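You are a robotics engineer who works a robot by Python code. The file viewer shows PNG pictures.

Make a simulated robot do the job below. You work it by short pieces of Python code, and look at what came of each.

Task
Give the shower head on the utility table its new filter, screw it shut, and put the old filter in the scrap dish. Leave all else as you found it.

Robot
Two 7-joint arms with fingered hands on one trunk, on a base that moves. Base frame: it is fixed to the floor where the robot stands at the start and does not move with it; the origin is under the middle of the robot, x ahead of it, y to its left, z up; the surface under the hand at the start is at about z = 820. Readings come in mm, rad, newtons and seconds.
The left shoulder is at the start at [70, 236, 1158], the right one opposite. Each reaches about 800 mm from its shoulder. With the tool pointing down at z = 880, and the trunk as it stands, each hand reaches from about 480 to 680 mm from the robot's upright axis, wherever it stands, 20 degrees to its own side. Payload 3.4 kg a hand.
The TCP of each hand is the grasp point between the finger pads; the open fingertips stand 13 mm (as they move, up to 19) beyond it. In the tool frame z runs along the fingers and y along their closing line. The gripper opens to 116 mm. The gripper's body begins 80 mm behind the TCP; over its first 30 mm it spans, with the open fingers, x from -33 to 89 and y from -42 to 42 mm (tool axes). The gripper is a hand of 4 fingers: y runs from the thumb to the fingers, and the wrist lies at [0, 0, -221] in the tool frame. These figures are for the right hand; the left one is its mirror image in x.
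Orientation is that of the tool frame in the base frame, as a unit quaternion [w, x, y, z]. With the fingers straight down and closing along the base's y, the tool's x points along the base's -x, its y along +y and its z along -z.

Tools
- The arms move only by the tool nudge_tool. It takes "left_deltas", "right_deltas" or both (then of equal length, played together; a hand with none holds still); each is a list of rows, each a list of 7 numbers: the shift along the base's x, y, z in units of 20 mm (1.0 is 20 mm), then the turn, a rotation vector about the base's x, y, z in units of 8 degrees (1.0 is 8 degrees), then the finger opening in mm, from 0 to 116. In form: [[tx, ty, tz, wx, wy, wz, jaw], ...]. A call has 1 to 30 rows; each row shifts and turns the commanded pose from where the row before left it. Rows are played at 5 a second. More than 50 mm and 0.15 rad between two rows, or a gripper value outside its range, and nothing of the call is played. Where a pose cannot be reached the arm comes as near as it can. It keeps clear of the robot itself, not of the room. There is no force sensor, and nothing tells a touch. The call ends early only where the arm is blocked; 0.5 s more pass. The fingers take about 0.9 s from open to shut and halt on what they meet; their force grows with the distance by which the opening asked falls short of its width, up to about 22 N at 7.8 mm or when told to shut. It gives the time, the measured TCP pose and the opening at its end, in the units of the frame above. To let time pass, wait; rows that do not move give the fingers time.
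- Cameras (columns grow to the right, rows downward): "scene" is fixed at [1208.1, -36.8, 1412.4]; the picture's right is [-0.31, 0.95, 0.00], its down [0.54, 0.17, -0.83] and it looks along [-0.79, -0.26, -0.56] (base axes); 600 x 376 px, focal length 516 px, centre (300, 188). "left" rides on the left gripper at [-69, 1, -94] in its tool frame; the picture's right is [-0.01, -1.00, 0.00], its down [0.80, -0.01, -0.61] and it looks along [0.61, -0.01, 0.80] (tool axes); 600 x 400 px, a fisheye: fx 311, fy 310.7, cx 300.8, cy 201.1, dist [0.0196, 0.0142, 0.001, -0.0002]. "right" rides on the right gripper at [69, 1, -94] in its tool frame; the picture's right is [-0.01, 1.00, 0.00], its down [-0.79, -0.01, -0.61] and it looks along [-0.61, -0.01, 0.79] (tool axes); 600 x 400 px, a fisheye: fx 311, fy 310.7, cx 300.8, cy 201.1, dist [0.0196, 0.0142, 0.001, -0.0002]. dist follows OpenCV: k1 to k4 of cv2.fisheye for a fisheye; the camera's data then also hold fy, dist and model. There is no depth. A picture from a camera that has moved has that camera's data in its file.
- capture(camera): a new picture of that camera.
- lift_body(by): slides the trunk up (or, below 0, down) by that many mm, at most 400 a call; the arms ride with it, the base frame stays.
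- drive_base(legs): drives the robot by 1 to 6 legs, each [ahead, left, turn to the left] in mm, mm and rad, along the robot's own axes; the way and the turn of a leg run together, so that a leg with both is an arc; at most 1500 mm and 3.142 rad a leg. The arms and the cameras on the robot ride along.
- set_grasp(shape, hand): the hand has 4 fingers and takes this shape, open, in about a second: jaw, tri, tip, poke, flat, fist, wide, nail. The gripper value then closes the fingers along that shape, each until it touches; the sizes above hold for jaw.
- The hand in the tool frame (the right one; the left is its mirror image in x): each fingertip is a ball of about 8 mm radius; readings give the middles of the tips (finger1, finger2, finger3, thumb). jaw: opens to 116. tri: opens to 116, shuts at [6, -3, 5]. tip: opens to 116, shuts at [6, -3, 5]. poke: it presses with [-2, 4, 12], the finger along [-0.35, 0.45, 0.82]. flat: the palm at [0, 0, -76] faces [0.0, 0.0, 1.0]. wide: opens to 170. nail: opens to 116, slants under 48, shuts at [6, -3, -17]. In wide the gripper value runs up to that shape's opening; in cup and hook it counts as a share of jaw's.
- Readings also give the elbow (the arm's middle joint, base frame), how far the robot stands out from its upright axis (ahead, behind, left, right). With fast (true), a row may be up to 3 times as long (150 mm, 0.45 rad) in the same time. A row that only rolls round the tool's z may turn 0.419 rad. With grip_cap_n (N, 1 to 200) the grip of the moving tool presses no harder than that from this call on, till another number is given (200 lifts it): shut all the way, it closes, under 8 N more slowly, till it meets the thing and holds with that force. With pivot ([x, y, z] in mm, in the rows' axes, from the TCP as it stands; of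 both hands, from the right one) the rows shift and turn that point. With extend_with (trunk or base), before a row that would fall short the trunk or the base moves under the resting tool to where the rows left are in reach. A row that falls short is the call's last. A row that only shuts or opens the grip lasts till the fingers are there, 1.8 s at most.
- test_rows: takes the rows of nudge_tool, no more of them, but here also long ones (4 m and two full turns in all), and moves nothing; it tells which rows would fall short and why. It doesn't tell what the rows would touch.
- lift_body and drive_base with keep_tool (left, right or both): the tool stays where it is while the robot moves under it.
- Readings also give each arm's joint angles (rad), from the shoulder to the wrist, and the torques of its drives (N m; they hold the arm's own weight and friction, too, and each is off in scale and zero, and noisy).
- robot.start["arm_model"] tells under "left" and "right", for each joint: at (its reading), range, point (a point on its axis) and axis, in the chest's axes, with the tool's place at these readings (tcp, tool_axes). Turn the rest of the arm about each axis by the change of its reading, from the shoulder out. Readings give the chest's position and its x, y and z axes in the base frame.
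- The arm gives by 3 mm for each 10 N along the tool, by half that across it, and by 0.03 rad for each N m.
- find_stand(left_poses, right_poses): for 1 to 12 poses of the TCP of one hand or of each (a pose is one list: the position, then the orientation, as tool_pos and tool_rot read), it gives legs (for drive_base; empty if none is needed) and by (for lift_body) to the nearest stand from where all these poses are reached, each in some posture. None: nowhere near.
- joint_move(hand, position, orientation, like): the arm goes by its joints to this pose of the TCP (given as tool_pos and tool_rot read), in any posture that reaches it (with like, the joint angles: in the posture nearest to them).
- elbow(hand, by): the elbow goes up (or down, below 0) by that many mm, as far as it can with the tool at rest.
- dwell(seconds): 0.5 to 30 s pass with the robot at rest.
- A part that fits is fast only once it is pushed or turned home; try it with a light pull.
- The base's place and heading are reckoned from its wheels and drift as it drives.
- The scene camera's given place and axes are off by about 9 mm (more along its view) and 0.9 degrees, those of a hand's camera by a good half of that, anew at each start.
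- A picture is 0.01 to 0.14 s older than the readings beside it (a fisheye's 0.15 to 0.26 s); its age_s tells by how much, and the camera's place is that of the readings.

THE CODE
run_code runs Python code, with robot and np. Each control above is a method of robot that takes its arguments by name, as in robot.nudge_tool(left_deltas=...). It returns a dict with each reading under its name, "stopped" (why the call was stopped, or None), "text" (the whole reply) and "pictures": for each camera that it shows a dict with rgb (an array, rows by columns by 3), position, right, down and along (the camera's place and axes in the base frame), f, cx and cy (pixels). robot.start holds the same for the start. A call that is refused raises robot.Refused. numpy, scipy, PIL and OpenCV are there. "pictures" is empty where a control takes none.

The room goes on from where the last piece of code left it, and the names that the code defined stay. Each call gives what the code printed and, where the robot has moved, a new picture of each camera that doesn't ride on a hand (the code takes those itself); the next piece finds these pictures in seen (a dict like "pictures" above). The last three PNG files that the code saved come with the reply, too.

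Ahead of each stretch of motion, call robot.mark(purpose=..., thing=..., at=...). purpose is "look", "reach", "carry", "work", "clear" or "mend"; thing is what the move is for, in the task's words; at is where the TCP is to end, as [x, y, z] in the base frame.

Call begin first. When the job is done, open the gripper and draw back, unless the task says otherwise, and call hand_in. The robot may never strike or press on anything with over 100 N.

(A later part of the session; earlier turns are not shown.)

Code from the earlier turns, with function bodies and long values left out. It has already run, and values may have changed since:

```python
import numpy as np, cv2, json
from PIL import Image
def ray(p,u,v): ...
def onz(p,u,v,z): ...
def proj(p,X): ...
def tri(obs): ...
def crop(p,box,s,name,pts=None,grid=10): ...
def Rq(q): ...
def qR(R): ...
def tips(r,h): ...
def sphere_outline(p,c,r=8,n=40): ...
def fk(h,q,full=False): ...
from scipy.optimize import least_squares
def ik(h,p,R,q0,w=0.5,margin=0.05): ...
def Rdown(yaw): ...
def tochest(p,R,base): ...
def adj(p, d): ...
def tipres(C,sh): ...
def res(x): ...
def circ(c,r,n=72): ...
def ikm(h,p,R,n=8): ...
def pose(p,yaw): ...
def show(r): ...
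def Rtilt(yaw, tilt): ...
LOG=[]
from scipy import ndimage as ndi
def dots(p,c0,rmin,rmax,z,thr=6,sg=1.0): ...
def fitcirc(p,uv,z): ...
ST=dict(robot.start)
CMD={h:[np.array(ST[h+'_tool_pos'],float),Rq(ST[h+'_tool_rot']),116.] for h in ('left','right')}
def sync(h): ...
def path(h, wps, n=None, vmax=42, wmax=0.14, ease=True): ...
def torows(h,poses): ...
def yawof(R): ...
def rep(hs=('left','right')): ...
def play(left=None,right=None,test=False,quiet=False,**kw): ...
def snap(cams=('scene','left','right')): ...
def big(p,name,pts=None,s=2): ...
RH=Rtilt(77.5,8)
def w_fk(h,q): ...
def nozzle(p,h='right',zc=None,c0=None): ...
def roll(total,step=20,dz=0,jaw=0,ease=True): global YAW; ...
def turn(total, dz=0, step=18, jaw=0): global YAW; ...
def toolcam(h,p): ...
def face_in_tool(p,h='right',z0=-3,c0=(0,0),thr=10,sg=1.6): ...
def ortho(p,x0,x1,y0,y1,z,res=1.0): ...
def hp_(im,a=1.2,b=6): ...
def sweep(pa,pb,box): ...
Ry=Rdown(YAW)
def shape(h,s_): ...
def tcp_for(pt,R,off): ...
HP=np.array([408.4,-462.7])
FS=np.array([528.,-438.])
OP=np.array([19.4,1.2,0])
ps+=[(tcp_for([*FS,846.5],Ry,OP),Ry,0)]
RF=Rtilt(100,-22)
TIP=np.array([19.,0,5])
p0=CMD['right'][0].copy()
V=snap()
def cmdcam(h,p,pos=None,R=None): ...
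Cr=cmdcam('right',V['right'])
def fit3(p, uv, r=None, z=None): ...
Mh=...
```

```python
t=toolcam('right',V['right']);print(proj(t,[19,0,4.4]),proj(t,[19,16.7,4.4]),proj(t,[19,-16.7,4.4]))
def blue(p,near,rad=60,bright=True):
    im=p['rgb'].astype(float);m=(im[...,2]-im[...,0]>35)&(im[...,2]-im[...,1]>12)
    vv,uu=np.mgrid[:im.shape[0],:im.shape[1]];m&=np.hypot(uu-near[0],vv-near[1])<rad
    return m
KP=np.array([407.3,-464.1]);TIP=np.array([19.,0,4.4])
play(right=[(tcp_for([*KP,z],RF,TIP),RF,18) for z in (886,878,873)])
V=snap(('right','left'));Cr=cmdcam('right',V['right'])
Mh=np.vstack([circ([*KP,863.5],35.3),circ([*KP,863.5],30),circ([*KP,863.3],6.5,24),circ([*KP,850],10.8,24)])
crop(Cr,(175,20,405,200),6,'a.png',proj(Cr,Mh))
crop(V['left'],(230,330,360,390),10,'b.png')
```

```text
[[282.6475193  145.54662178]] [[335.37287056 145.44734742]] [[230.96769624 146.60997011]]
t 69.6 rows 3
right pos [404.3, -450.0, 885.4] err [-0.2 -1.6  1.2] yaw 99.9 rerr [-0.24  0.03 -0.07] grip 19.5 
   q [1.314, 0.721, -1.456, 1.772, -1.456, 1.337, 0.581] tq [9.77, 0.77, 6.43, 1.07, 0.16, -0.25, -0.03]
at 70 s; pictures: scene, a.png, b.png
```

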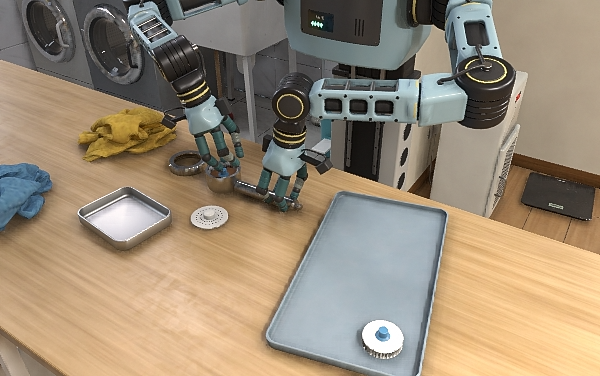

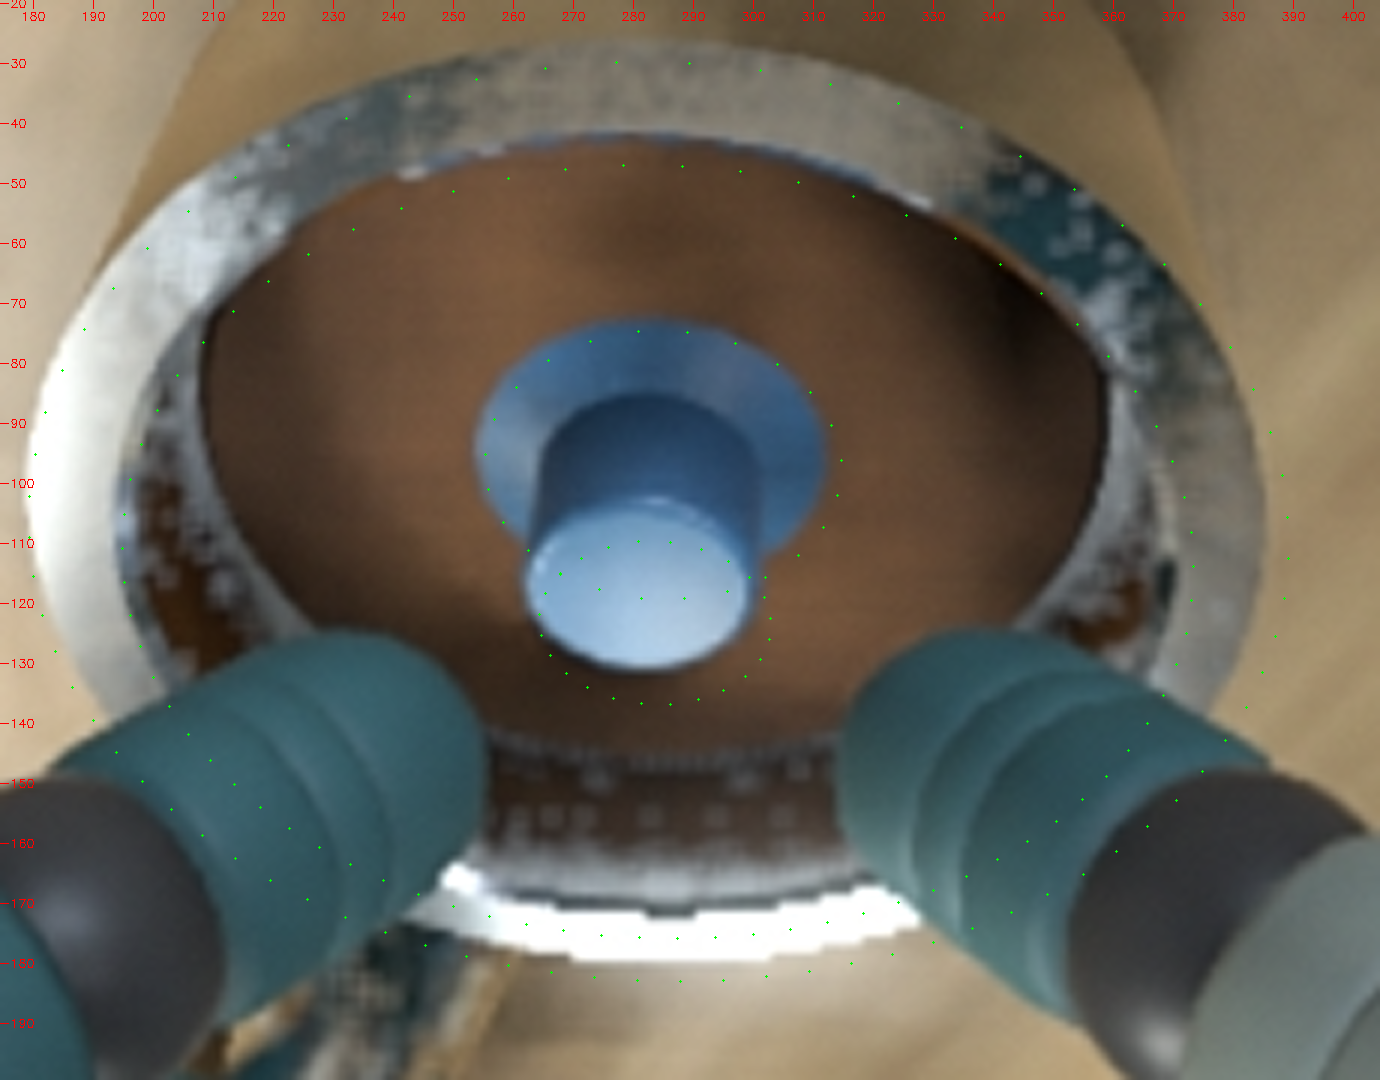

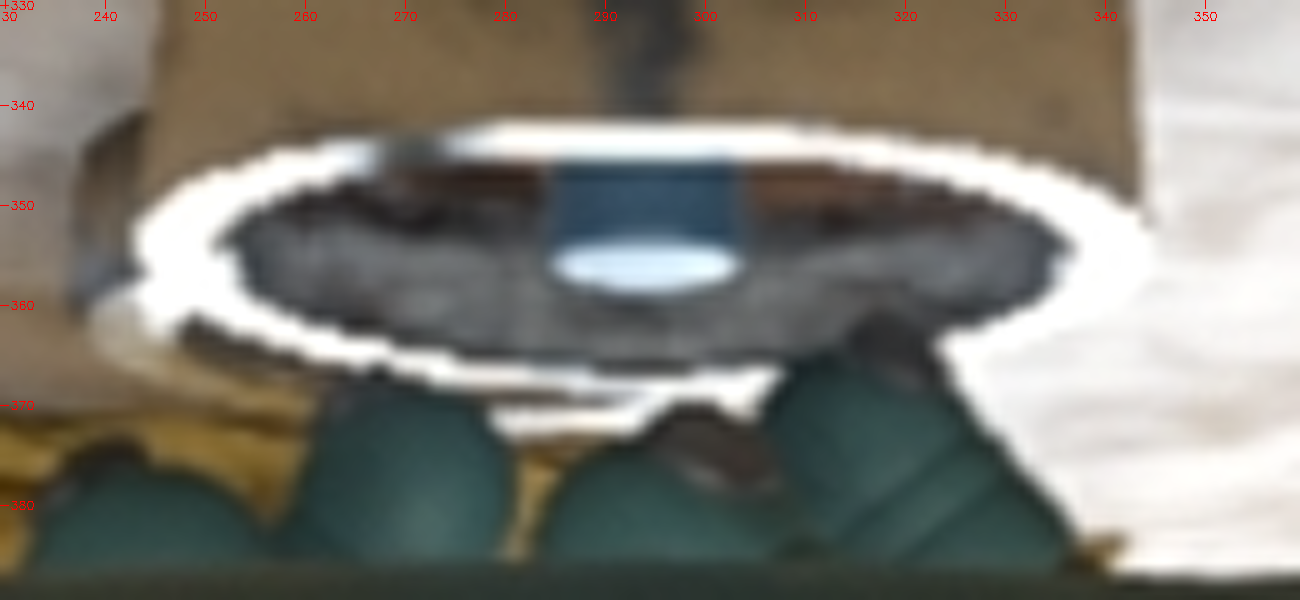

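```python
ty=RF.apply([0,1,0]);KP=KP-1.2*ty[:2]
play(right=[(tcp_for([*KP,z],RF,TIP),RF,j) for z,j in ((867,18),(862,18),(858.5,14.9),(856.3,14.9))]);print(ST['right_fingertips'])
V=snap(('right','left'));Cr=cmdcam('right',V['right'])
Mh=np.vstack([circ([*KP,860.5],35.3),circ([*KP,860.5],30),circ([*KP,859.8],6.5,24),circ([*KP,847],10.8,24)])
crop(Cr,(165,40,405,230),6,'a.png',proj(Cr,Mh))
crop(V['left'],(230,330,360,390),10,'b.png')
```

```text
t 71.0 rows 4
right pos [406.0, -449.0, 869.4] err [ 0.3 -0.8  1.9] yaw 99.9 rerr [-0.37 -0.3  -0.13] grip 14.8 
   q [1.292, 0.71, -1.47, 1.752, -1.482, 1.311, 0.567] tq [8.37, -0.24, 3.94, 0.44, 0.09, -0.05, -0.02]
[[18.8, 15.1, 4.3], [-19.7, 14.4, 4.4], [-19.3, -14.8, 5.4], [18.7, -14.5, 4.9]]
at 71 s; pictures: scene, a.png, b.png
```

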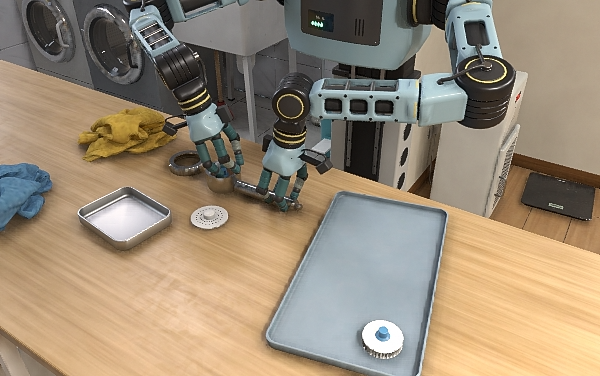

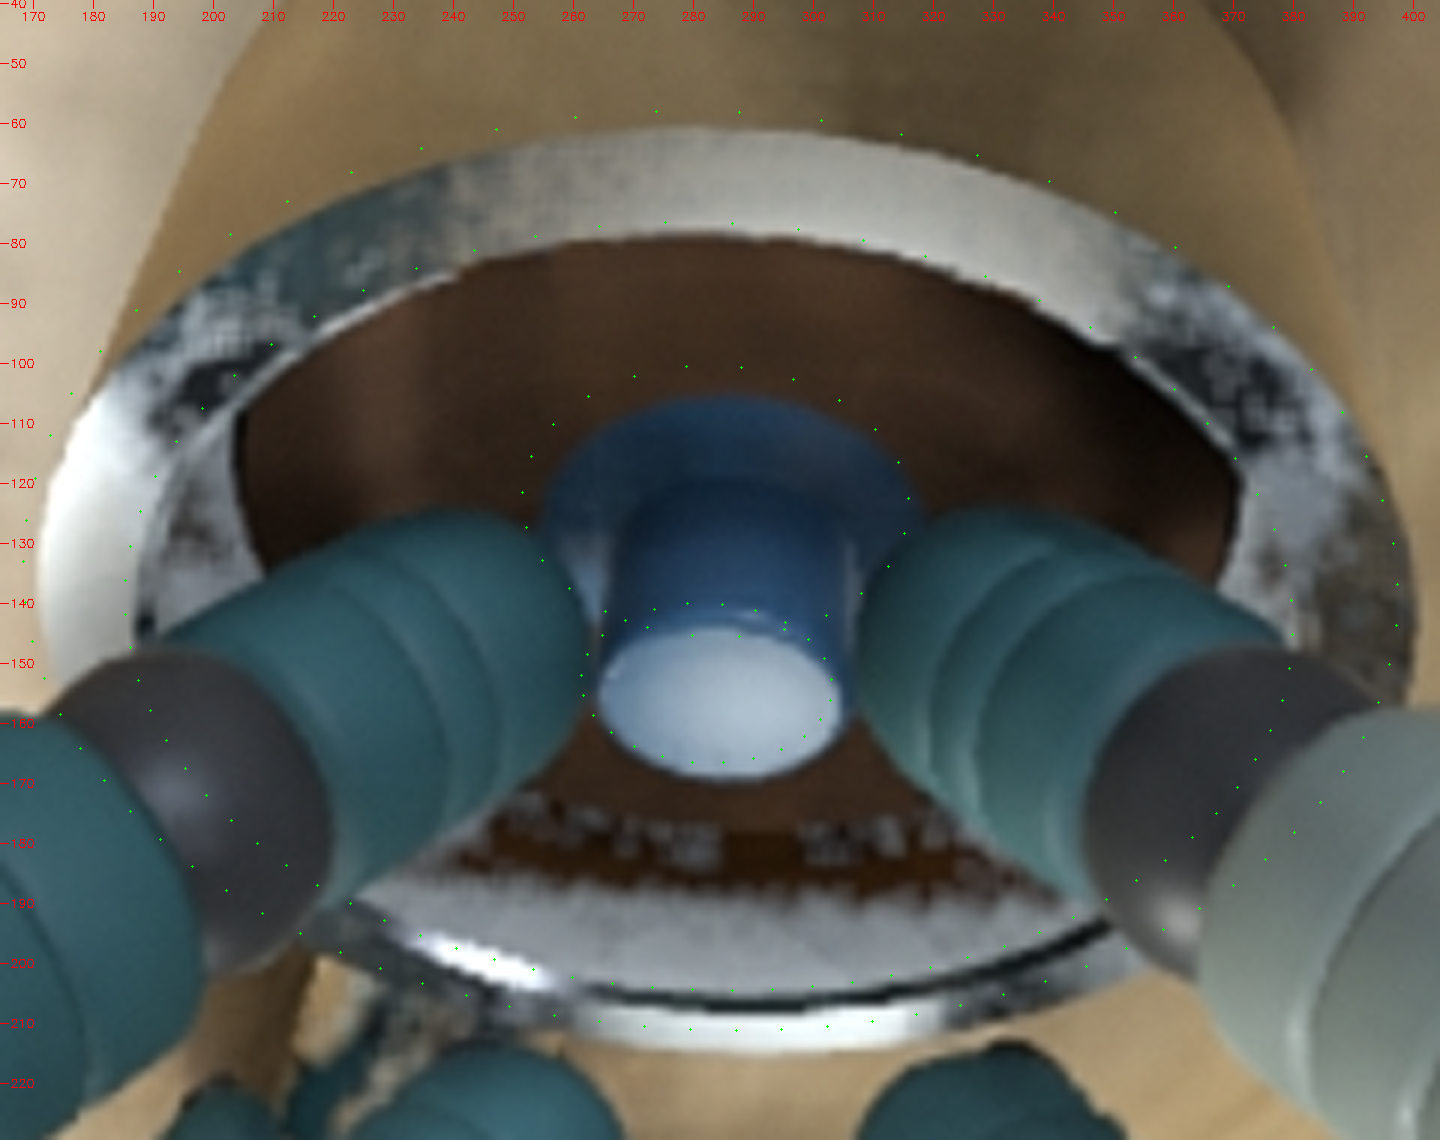

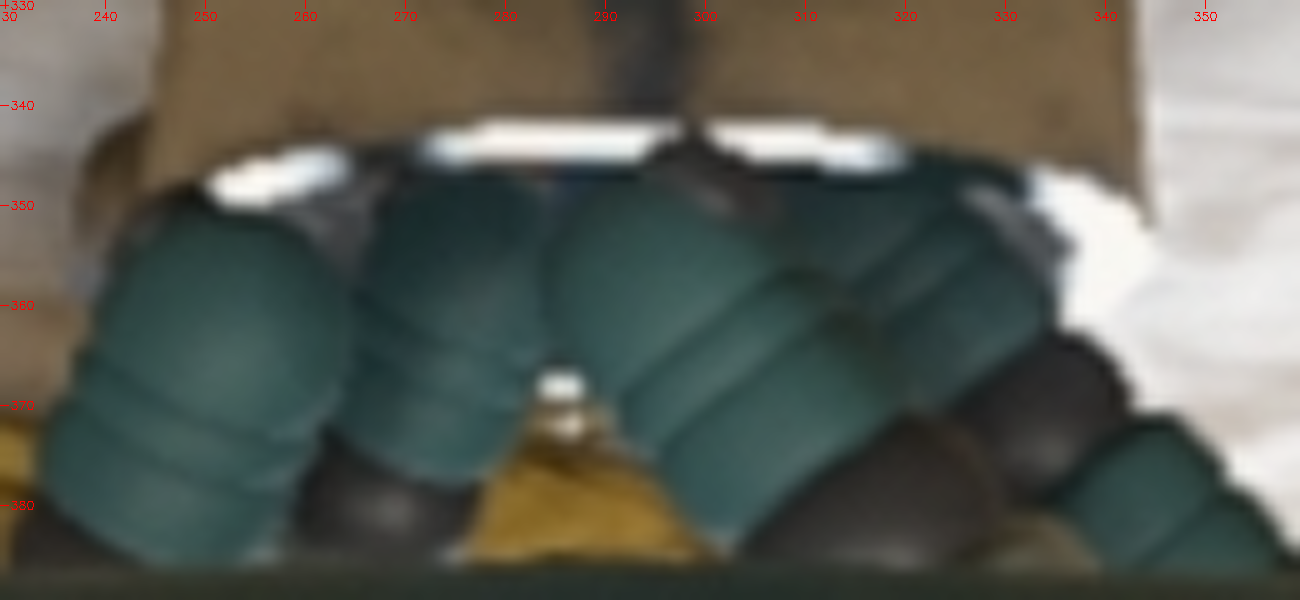

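```python
P_=lambda z,xy=None:tcp_for([*(KP if xy is None else xy),z],RF,TIP)
play(right=[(P_(856.3),RF,0)],grip_cap_n=10);print(ST['right_fingertips'])
V=snap(('right',));a=crop(V['right'],(165,40,405,230),3,'a.png')
robot.mark(purpose='carry',thing='old filter',at=P_(900).tolist())
play(right=[(P_(z),RF,0) for z in (858,861,865)]);print(ST['right_fingertips']);rep(['left'])
V=snap(('right','left'));b=crop(V['right'],(165,40,405,230),3,'a.png');Image.fromarray(np.hstack([a,b])).save('a.png')
crop(V['left'],(230,310,360,390),10,'b.png')
```

```text
t 71.9 rows 1
right pos [406.0, -448.6, 869.4] err [ 0.3 -0.4  1.9] yaw 100.0 rerr [ 0.02 -0.04 -0.01] grip 7.6 
   q [1.288, 0.712, -1.468, 1.751, -1.478, 1.309, 0.564] tq [7.54, 0.95, 4.21, 0.84, 0.03, -0.09, -0.09]
[[19.3, 13.7, 4.1], [-19.6, 7.4, 4.8], [-17.7, -6.9, 5.6], [18.3, -15.1, 3.6]]
t 73.0 rows 3
right pos [405.2, -448.7, 875.6] err [-0.5 -0.5 -0.6] yaw 99.9 rerr [ 0.1   0.06 -0.07] grip 8.1 
   q [1.307, 0.716, -1.482, 1.756, -1.461, 1.306, 0.565] tq [10.62, 0.57, 6.11, 0.71, 0.36, -0.26, -0.06]
[[19.4, 12.7, 4.3], [-19.2, 6.5, 3.9], [-18.8, -6.2, 4.1], [18.2, -12.8, 3.9]]
left pos [440.6, -327.2, 840.5] err [1.7 0.1 1.5] yaw 77.5 rerr [-0.66 -0.15 -0.02] grip 17.9 
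   q [1.25, 0.578, -1.504, 1.789, -1.813, 1.377, 1.23] tq [11.58, -2.64, 5.92, 2.21, -0.03, -0.08, 0.09]
at 73 s; pictures: scene, a.png, b.png
```

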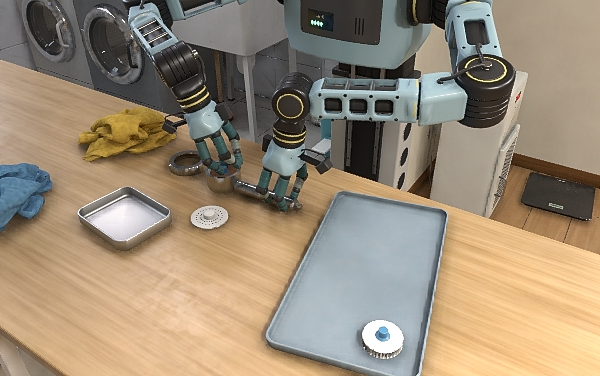

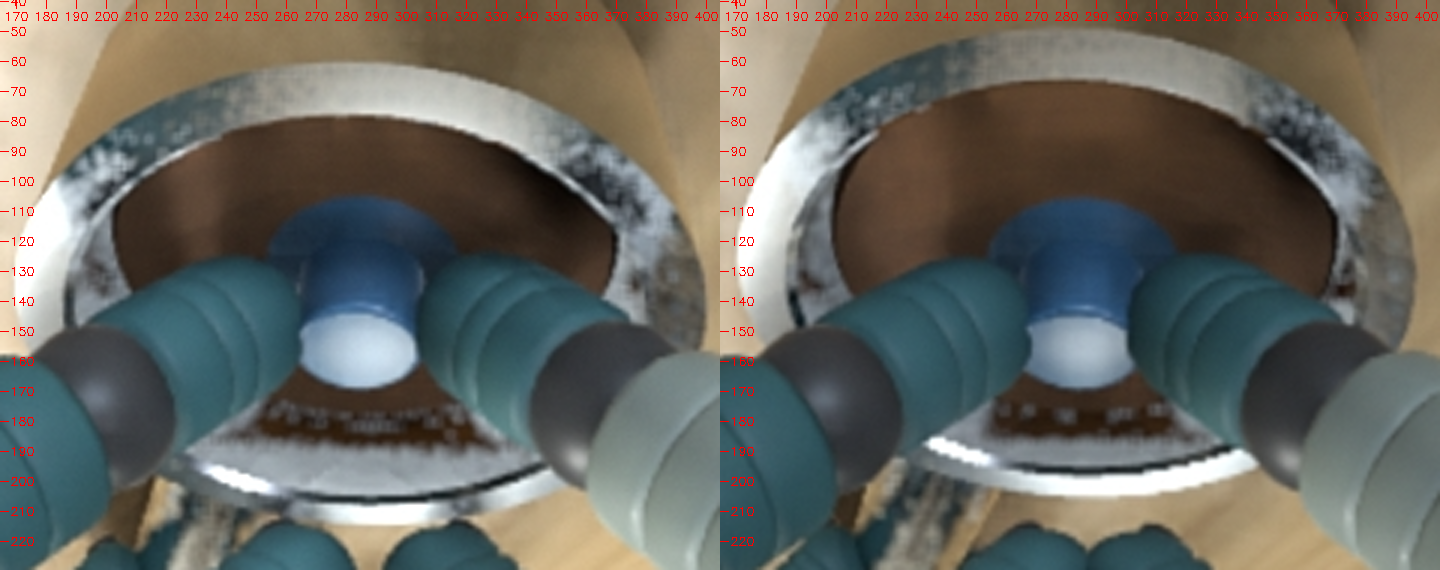

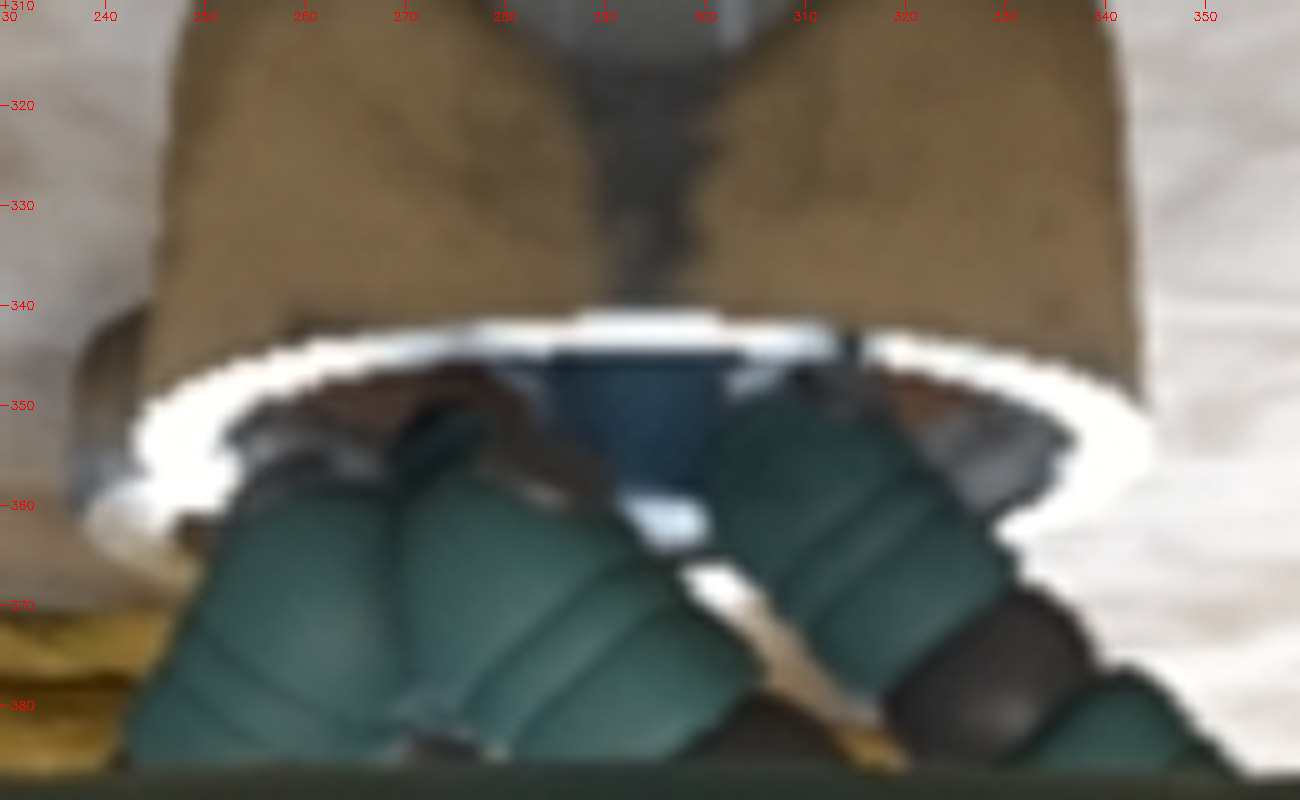

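```python
play(right=[(P_(z),RF,0) for z in (870,877,885,893,898)]);print(ST['right_fingertips'])
V=snap();big(V['right'],'a.png');VOld=V['right']
crop(V['left'],(230,310,360,390),10,'b.png');crop(V['scene'],(190,130,260,200),14,'c.png')
```

```text
t 74.4 rows 5
right pos [404.5, -447.3, 909.9] err [-1.2  0.9  0.7] yaw 99.9 rerr [ 0.12 -0.1  -0.1 ] grip 8.2 
   q [1.358, 0.724, -1.443, 1.784, -1.417, 1.363, 0.597] tq [10.82, 0.82, 6.61, 0.77, 0.35, -0.12, -0.05]
[[19.4, 12.7, 4.3], [-19.2, 6.5, 3.9], [-18.8, -6.2, 4.1], [18.2, -12.8, 3.9]]
at 74 s; pictures: scene, a.png, b.png, c.png
```

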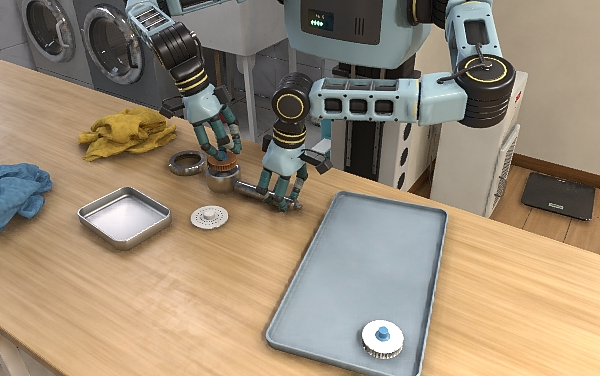

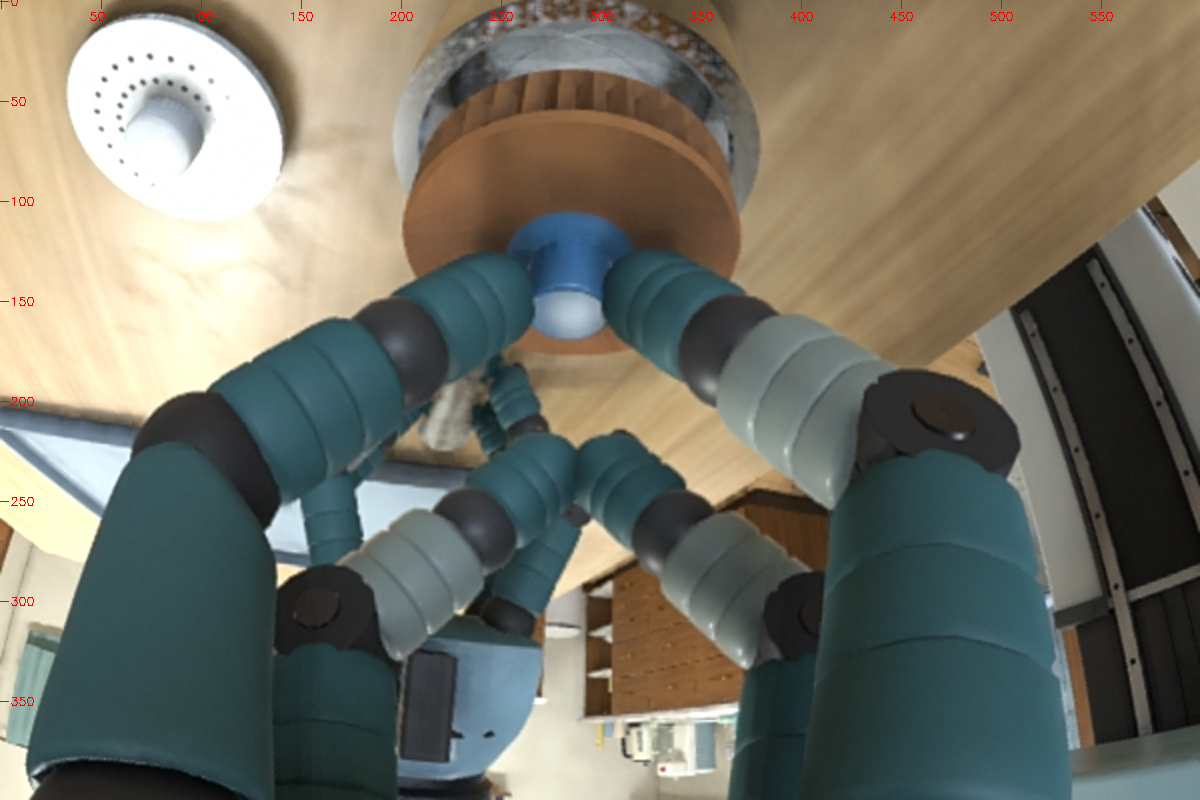

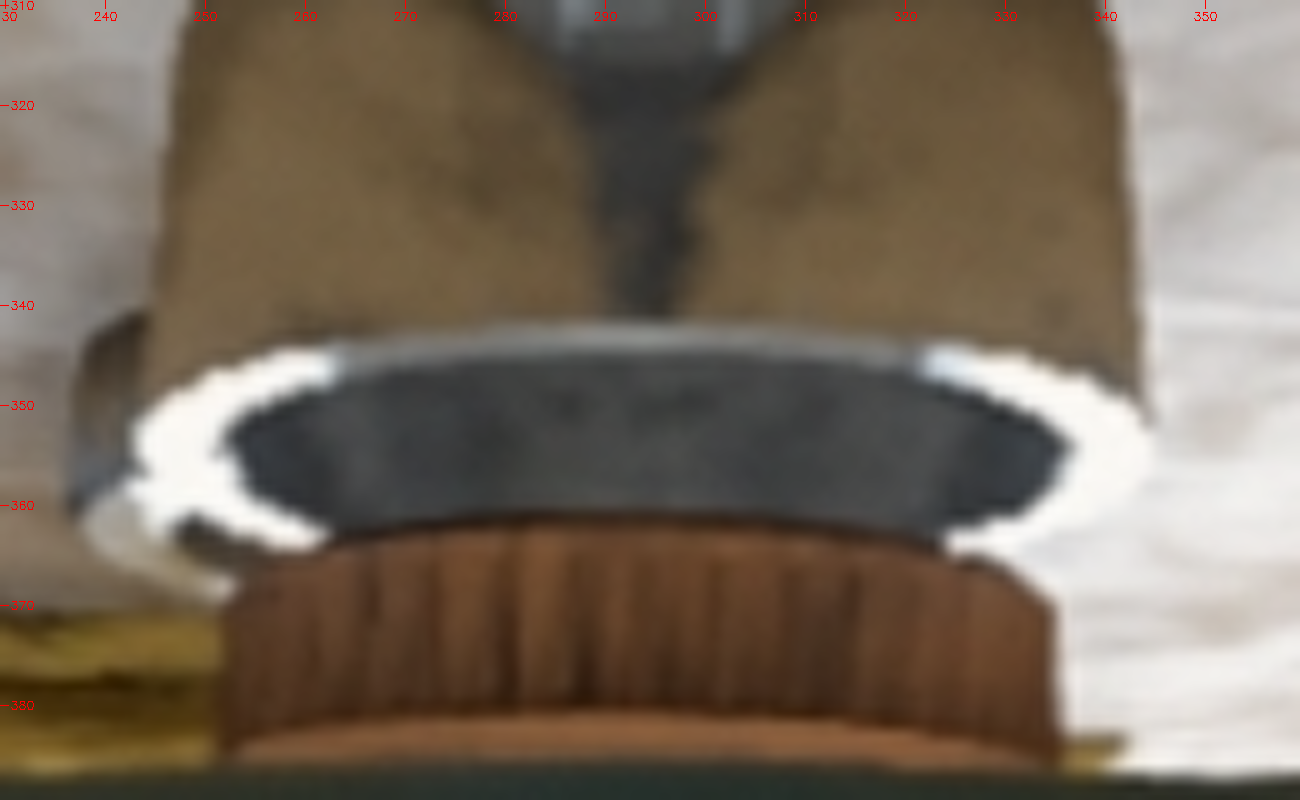

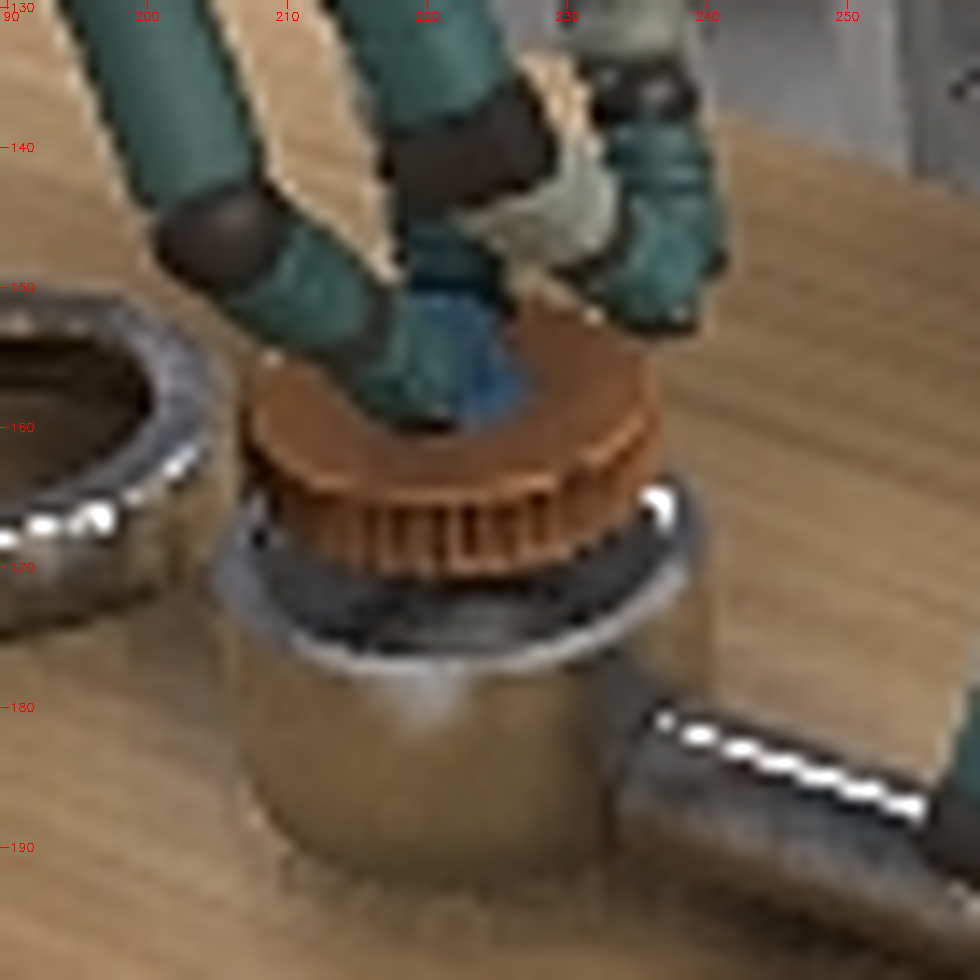

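```python
OS=np.array([466.,-562.])
NF=np.array([710.5,-75.]);TIPL=np.array([-19.,0,4.4]);RN=Rtilt(165,25)
pr=path('right',[(P_(895,KP*0.3+OS*0.7),RF,0),(P_(866,OS),RF,0),(P_(849,OS),RF,0)],vmax=22)+[(P_(z,OS),RF,0) for z in (845.5,843.6)]
pL=CMD['left'][0].copy()
pl=[(pL,RH,34),(pL+[0,0,3],RH,44)]
keep=list(CMD['left']);CMD['left']=list(pl[-1])
pl+=path('left',[(pL+[0,2,45],Rtilt(85,9),44),([560,-200,925],Rtilt(125,17),34),(tcp_for([*NF,890],RN,TIPL),RN,24)]);CMD['left']=keep
print(len(pl),len(pr));play(pl,pr,test=True)
```

```text
16 11
16 every row is in reach
left fingertips at the last pose, as now bent (base frame): [[707.0, -93.0, 891.0], [740.0, -102.0, 907.0], [749.0, -70.0, 907.0], [717.0, -61.0, 890.0]]
right fingertips at the last pose, as now bent (base frame): [[453.0, -564.0, 844.0], [454.0, -529.0, 858.0], [466.0, -526.0, 858.0], [479.0, -559.0, 844.0]]
at 74 s; pictures: scene
```

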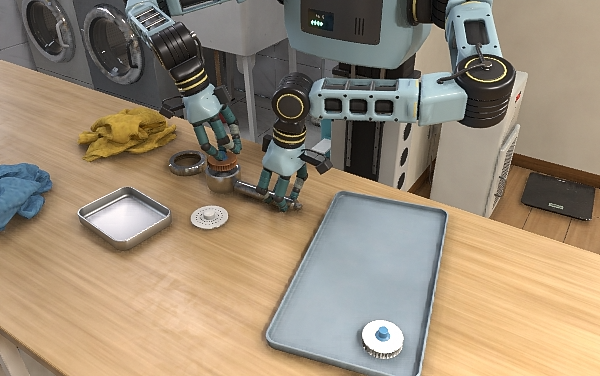

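```python
robot.mark(purpose='carry',thing='old filter',at=P_(843.6,OS).tolist())
pl=[(pL,RH,40),(pL,RH,44)]+pl[1:]
play(pl,pr);print(ST['right_fingertips'],ST['left_fingertips'])
V=snap();big(V['right'],'a.png');big(V['left'],'b.png');crop(V['scene'],(130,140,260,240),9,'c.png')
```

```text
t 79.3 rows 17
left pos [725.9, -81.1, 901.4] err [ 0.6 -2.1 -0.6] yaw 164.9 rerr [ 0.17 -0.07 -0.14] grip 25.7 
   q [1.264, 0.864, -1.243, 1.194, -1.916, 1.161, 1.874] tq [13.77, -0.46, 6.52, 2.66, -0.01, -0.48, 0.1]
right pos [463.2, -545.5, 855.5] err [-0.   0.8  0.7] yaw 99.8 rerr [ 0.01 -0.01 -0.17] grip 7.7 
   q [1.285, 0.696, -1.438, 1.354, -1.395, 1.389, 0.18] tq [10.87, 1.09, 5.29, 0.69, 0.09, -0.11, -0.04]
[[19.0, 11.8, 3.9], [-19.3, 6.6, 3.4], [-18.2, -5.1, 3.1], [18.4, -11.4, 3.9]] [[-18.6, 20.2, 4.5], [18.1, 19.2, 4.1], [19.3, -20.1, 4.9], [-17.9, -20.2, 4.1]]
at 79 s; pictures: scene, a.png, b.png, c.png
```

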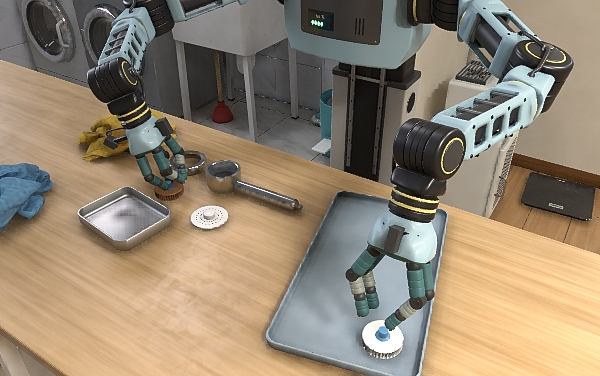

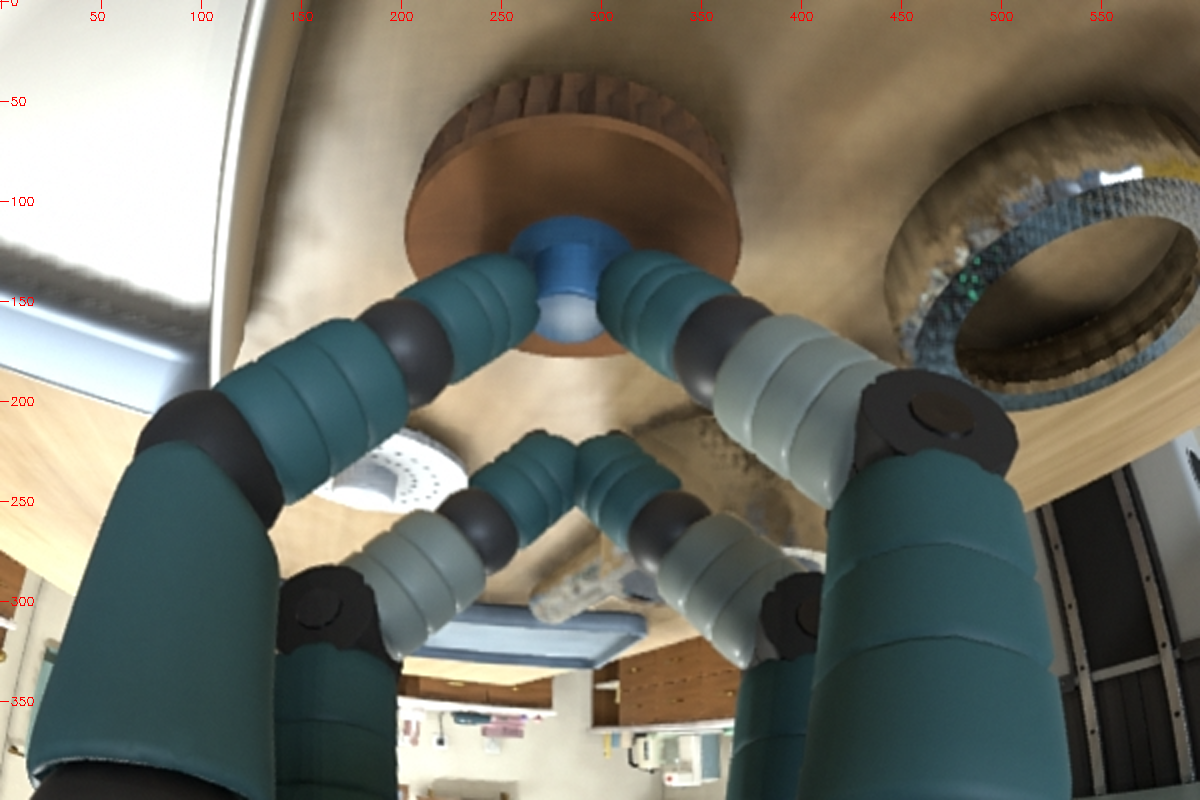

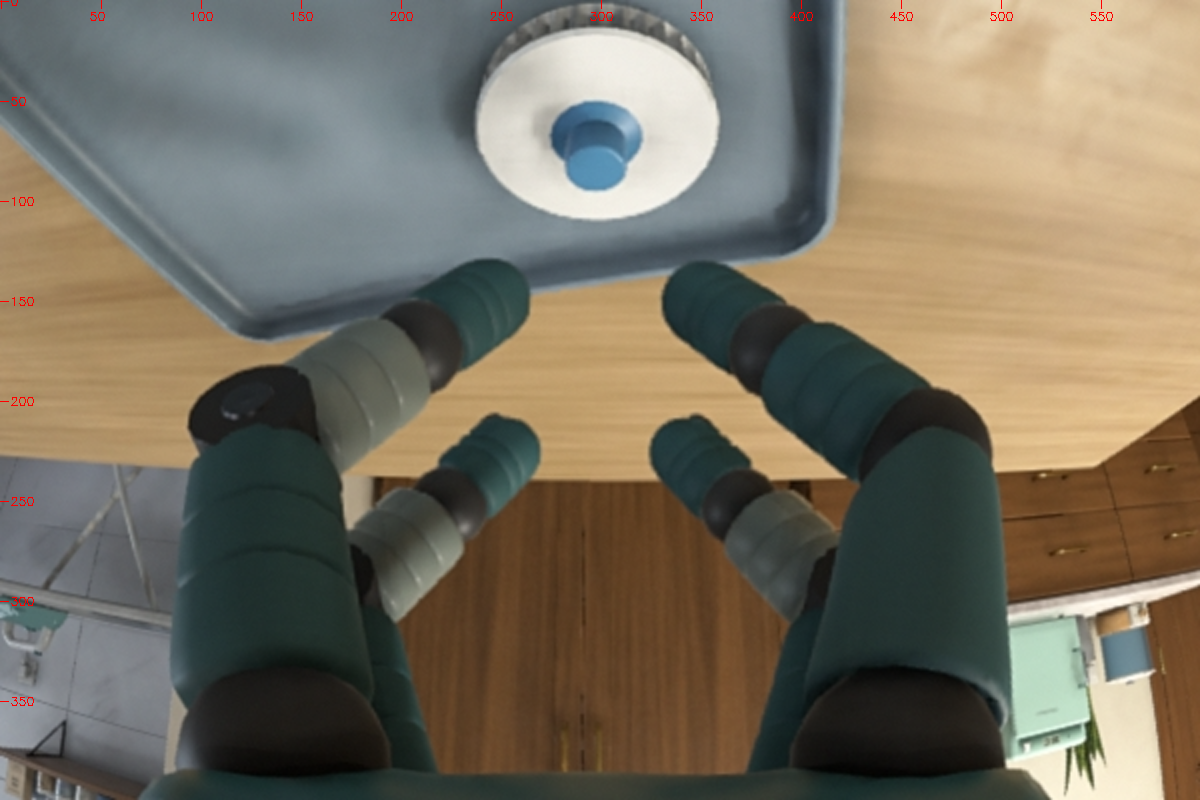

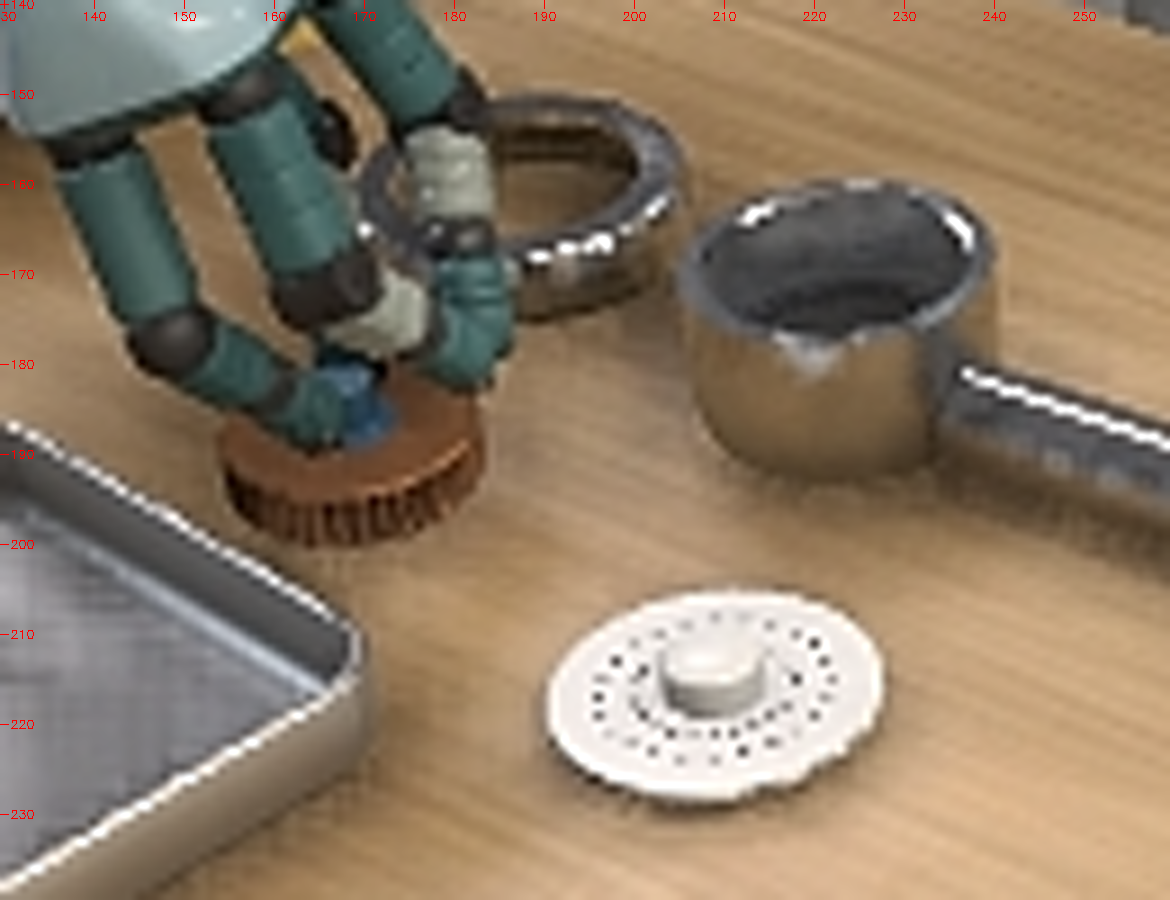

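```python
Sx=V['scene']
def near_edge_z(uv,c,r):
    d=ray(Sx,*uv);o=Sx['position'];n=-d[:2]/np.linalg.norm(d[:2]);t=((c+n*r)-o[:2])@n/(d[:2]@n);return (o+d*t).round(1)
print('ring',near_edge_z((189,175),np.array([361.5,-572.5]),39),'old',near_edge_z((168,200.3),np.array([466,-560.5]),28),'head',near_edge_z((223,193),HP,33))
Cl=cmdcam('left',V['left'])
def edgepts(p,c,rr,n=48,kind='dark_out',angs=None,chan=None):
    g=p['rgb'].astype(float);g=g.mean(2) if chan is None else chan(g);g=ndi.gaussian_filter(g,0.7);out=[]
    for a in (np.linspace(0,2*np.pi,n,endpoint=False) if angs is None else np.radians(angs)):
        rs=np.linspace(rr[0],rr[1],80);X=np.array(c)+np.outer(rs,[np.cos(a),np.sin(a),0]);uv=proj(p,X)
        if uv.min()<1 or uv[:,0].max()>598 or uv[:,1].max()>398: continue
        v=ndi.map_coordinates(g,uv[:,::-1].T,order=1);d=np.gradient(ndi.gaussian_filter1d(v,1.5))
        i=np.argmin(d) if kind=='dark_out' else np.argmax(d) if kind=='light_out' else np.argmax(np.abs(d));out.append(uv[i])
    return np.array(out)
c0=onz(Cl,298,64,838);E=edgepts(Cl,c0,(22,35),chan=lambda g:g[...,0]);print(len(E))
for rr in (28.0,28.3,28.6): print(rr,fit3(Cl,E,r=rr))
crop(Cl,(225,0,375,120),8,'a.png',E)
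Co=cmdcam('right',LOG[-1][1]);
```

```text
ring [ 392.5 -548.5  819.1] old [ 488.9 -544.3  818. ] head [ 437.3 -446.8  822.6]
43
28.0 (array([710.44, -74.64, 843.4 ]), np.float64(0.5))
28.3 (array([711.37, -74.91, 842.15]), np.float64(0.5))
28.6 (array([712.3 , -75.17, 840.9 ]), np.float64(0.51))
at 79 s; pictures: a.png
```

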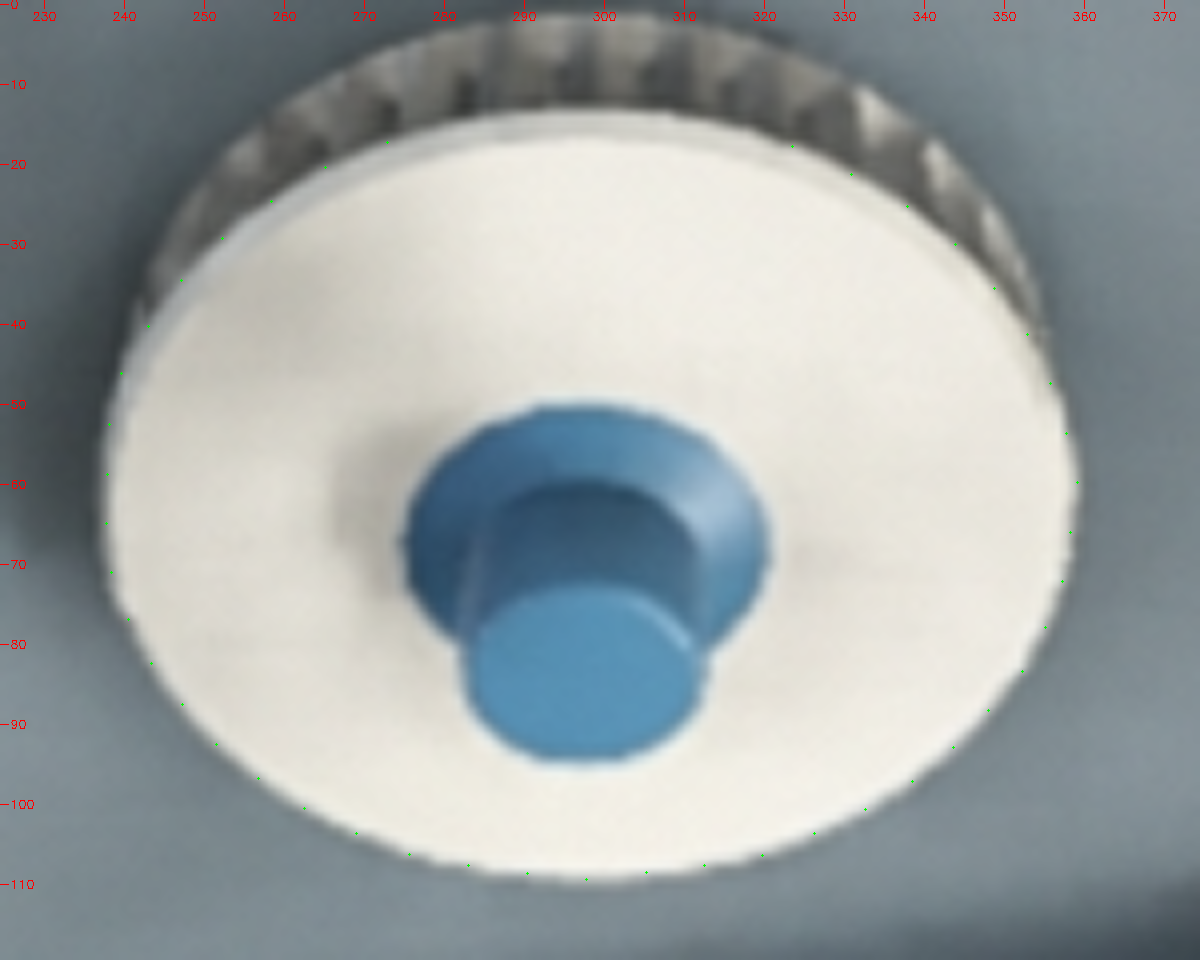

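```python
Cl1=Cl;E1=E
PL=lambda z,xy,R=None:tcp_for([*xy,z],RN if R is None else R,TIPL)
NF=np.array([711.5,-75.])
robot.mark(purpose='clear',thing='old filter',at=P_(890,OS).tolist())
play(right=[(P_(842.8,OS),RF,0),(P_(842.8,OS),RF,24)],quiet=True)
V=snap(('right',));VOS=V['right'];big(VOS,'c.png')
robot.mark(purpose='reach',thing='new filter',at=PL(851,NF).tolist())
play(left=[(PL(z,NF),RN,22) for z in (886,879,873,869,868)],right=[(P_(z,OS),RF,24) for z in (848,860,876,890,896)])
V=snap();Cl=cmdcam('left',V['left']);E=edgepts(Cl,[*NF,841],(23,33),chan=lambda g:g[...,0],angs=np.r_[np.arange(90,241,6)]);
crop(Cl,(205,20,395,180),7,'a.png',E);big(V['right'],'b.png')
```

```text
t 82.6 rows 5
left pos [728.6, -81.2, 879.2] err [ 2.3 -2.2 -0.8] yaw 164.9 rerr [ 0.17 -0.07 -0.14] grip 22.0 
   q [1.258, 0.853, -1.3, 1.164, -1.899, 1.098, 1.873] tq [13.32, -0.7, 6.4, 2.1, 0.09, -0.59, -0.02]
right pos [463.1, -545.6, 907.2] err [-0.1  0.7  0. ] yaw 99.8 rerr [ 0.01 -0.01 -0.17] grip 23.1 
   q [1.363, 0.723, -1.4, 1.407, -1.358, 1.48, 0.236] tq [11.96, 0.18, 6.19, 0.69, 0.35, -0.09, -0.09]
at 83 s; pictures: scene, c.png, a.png, b.png
```

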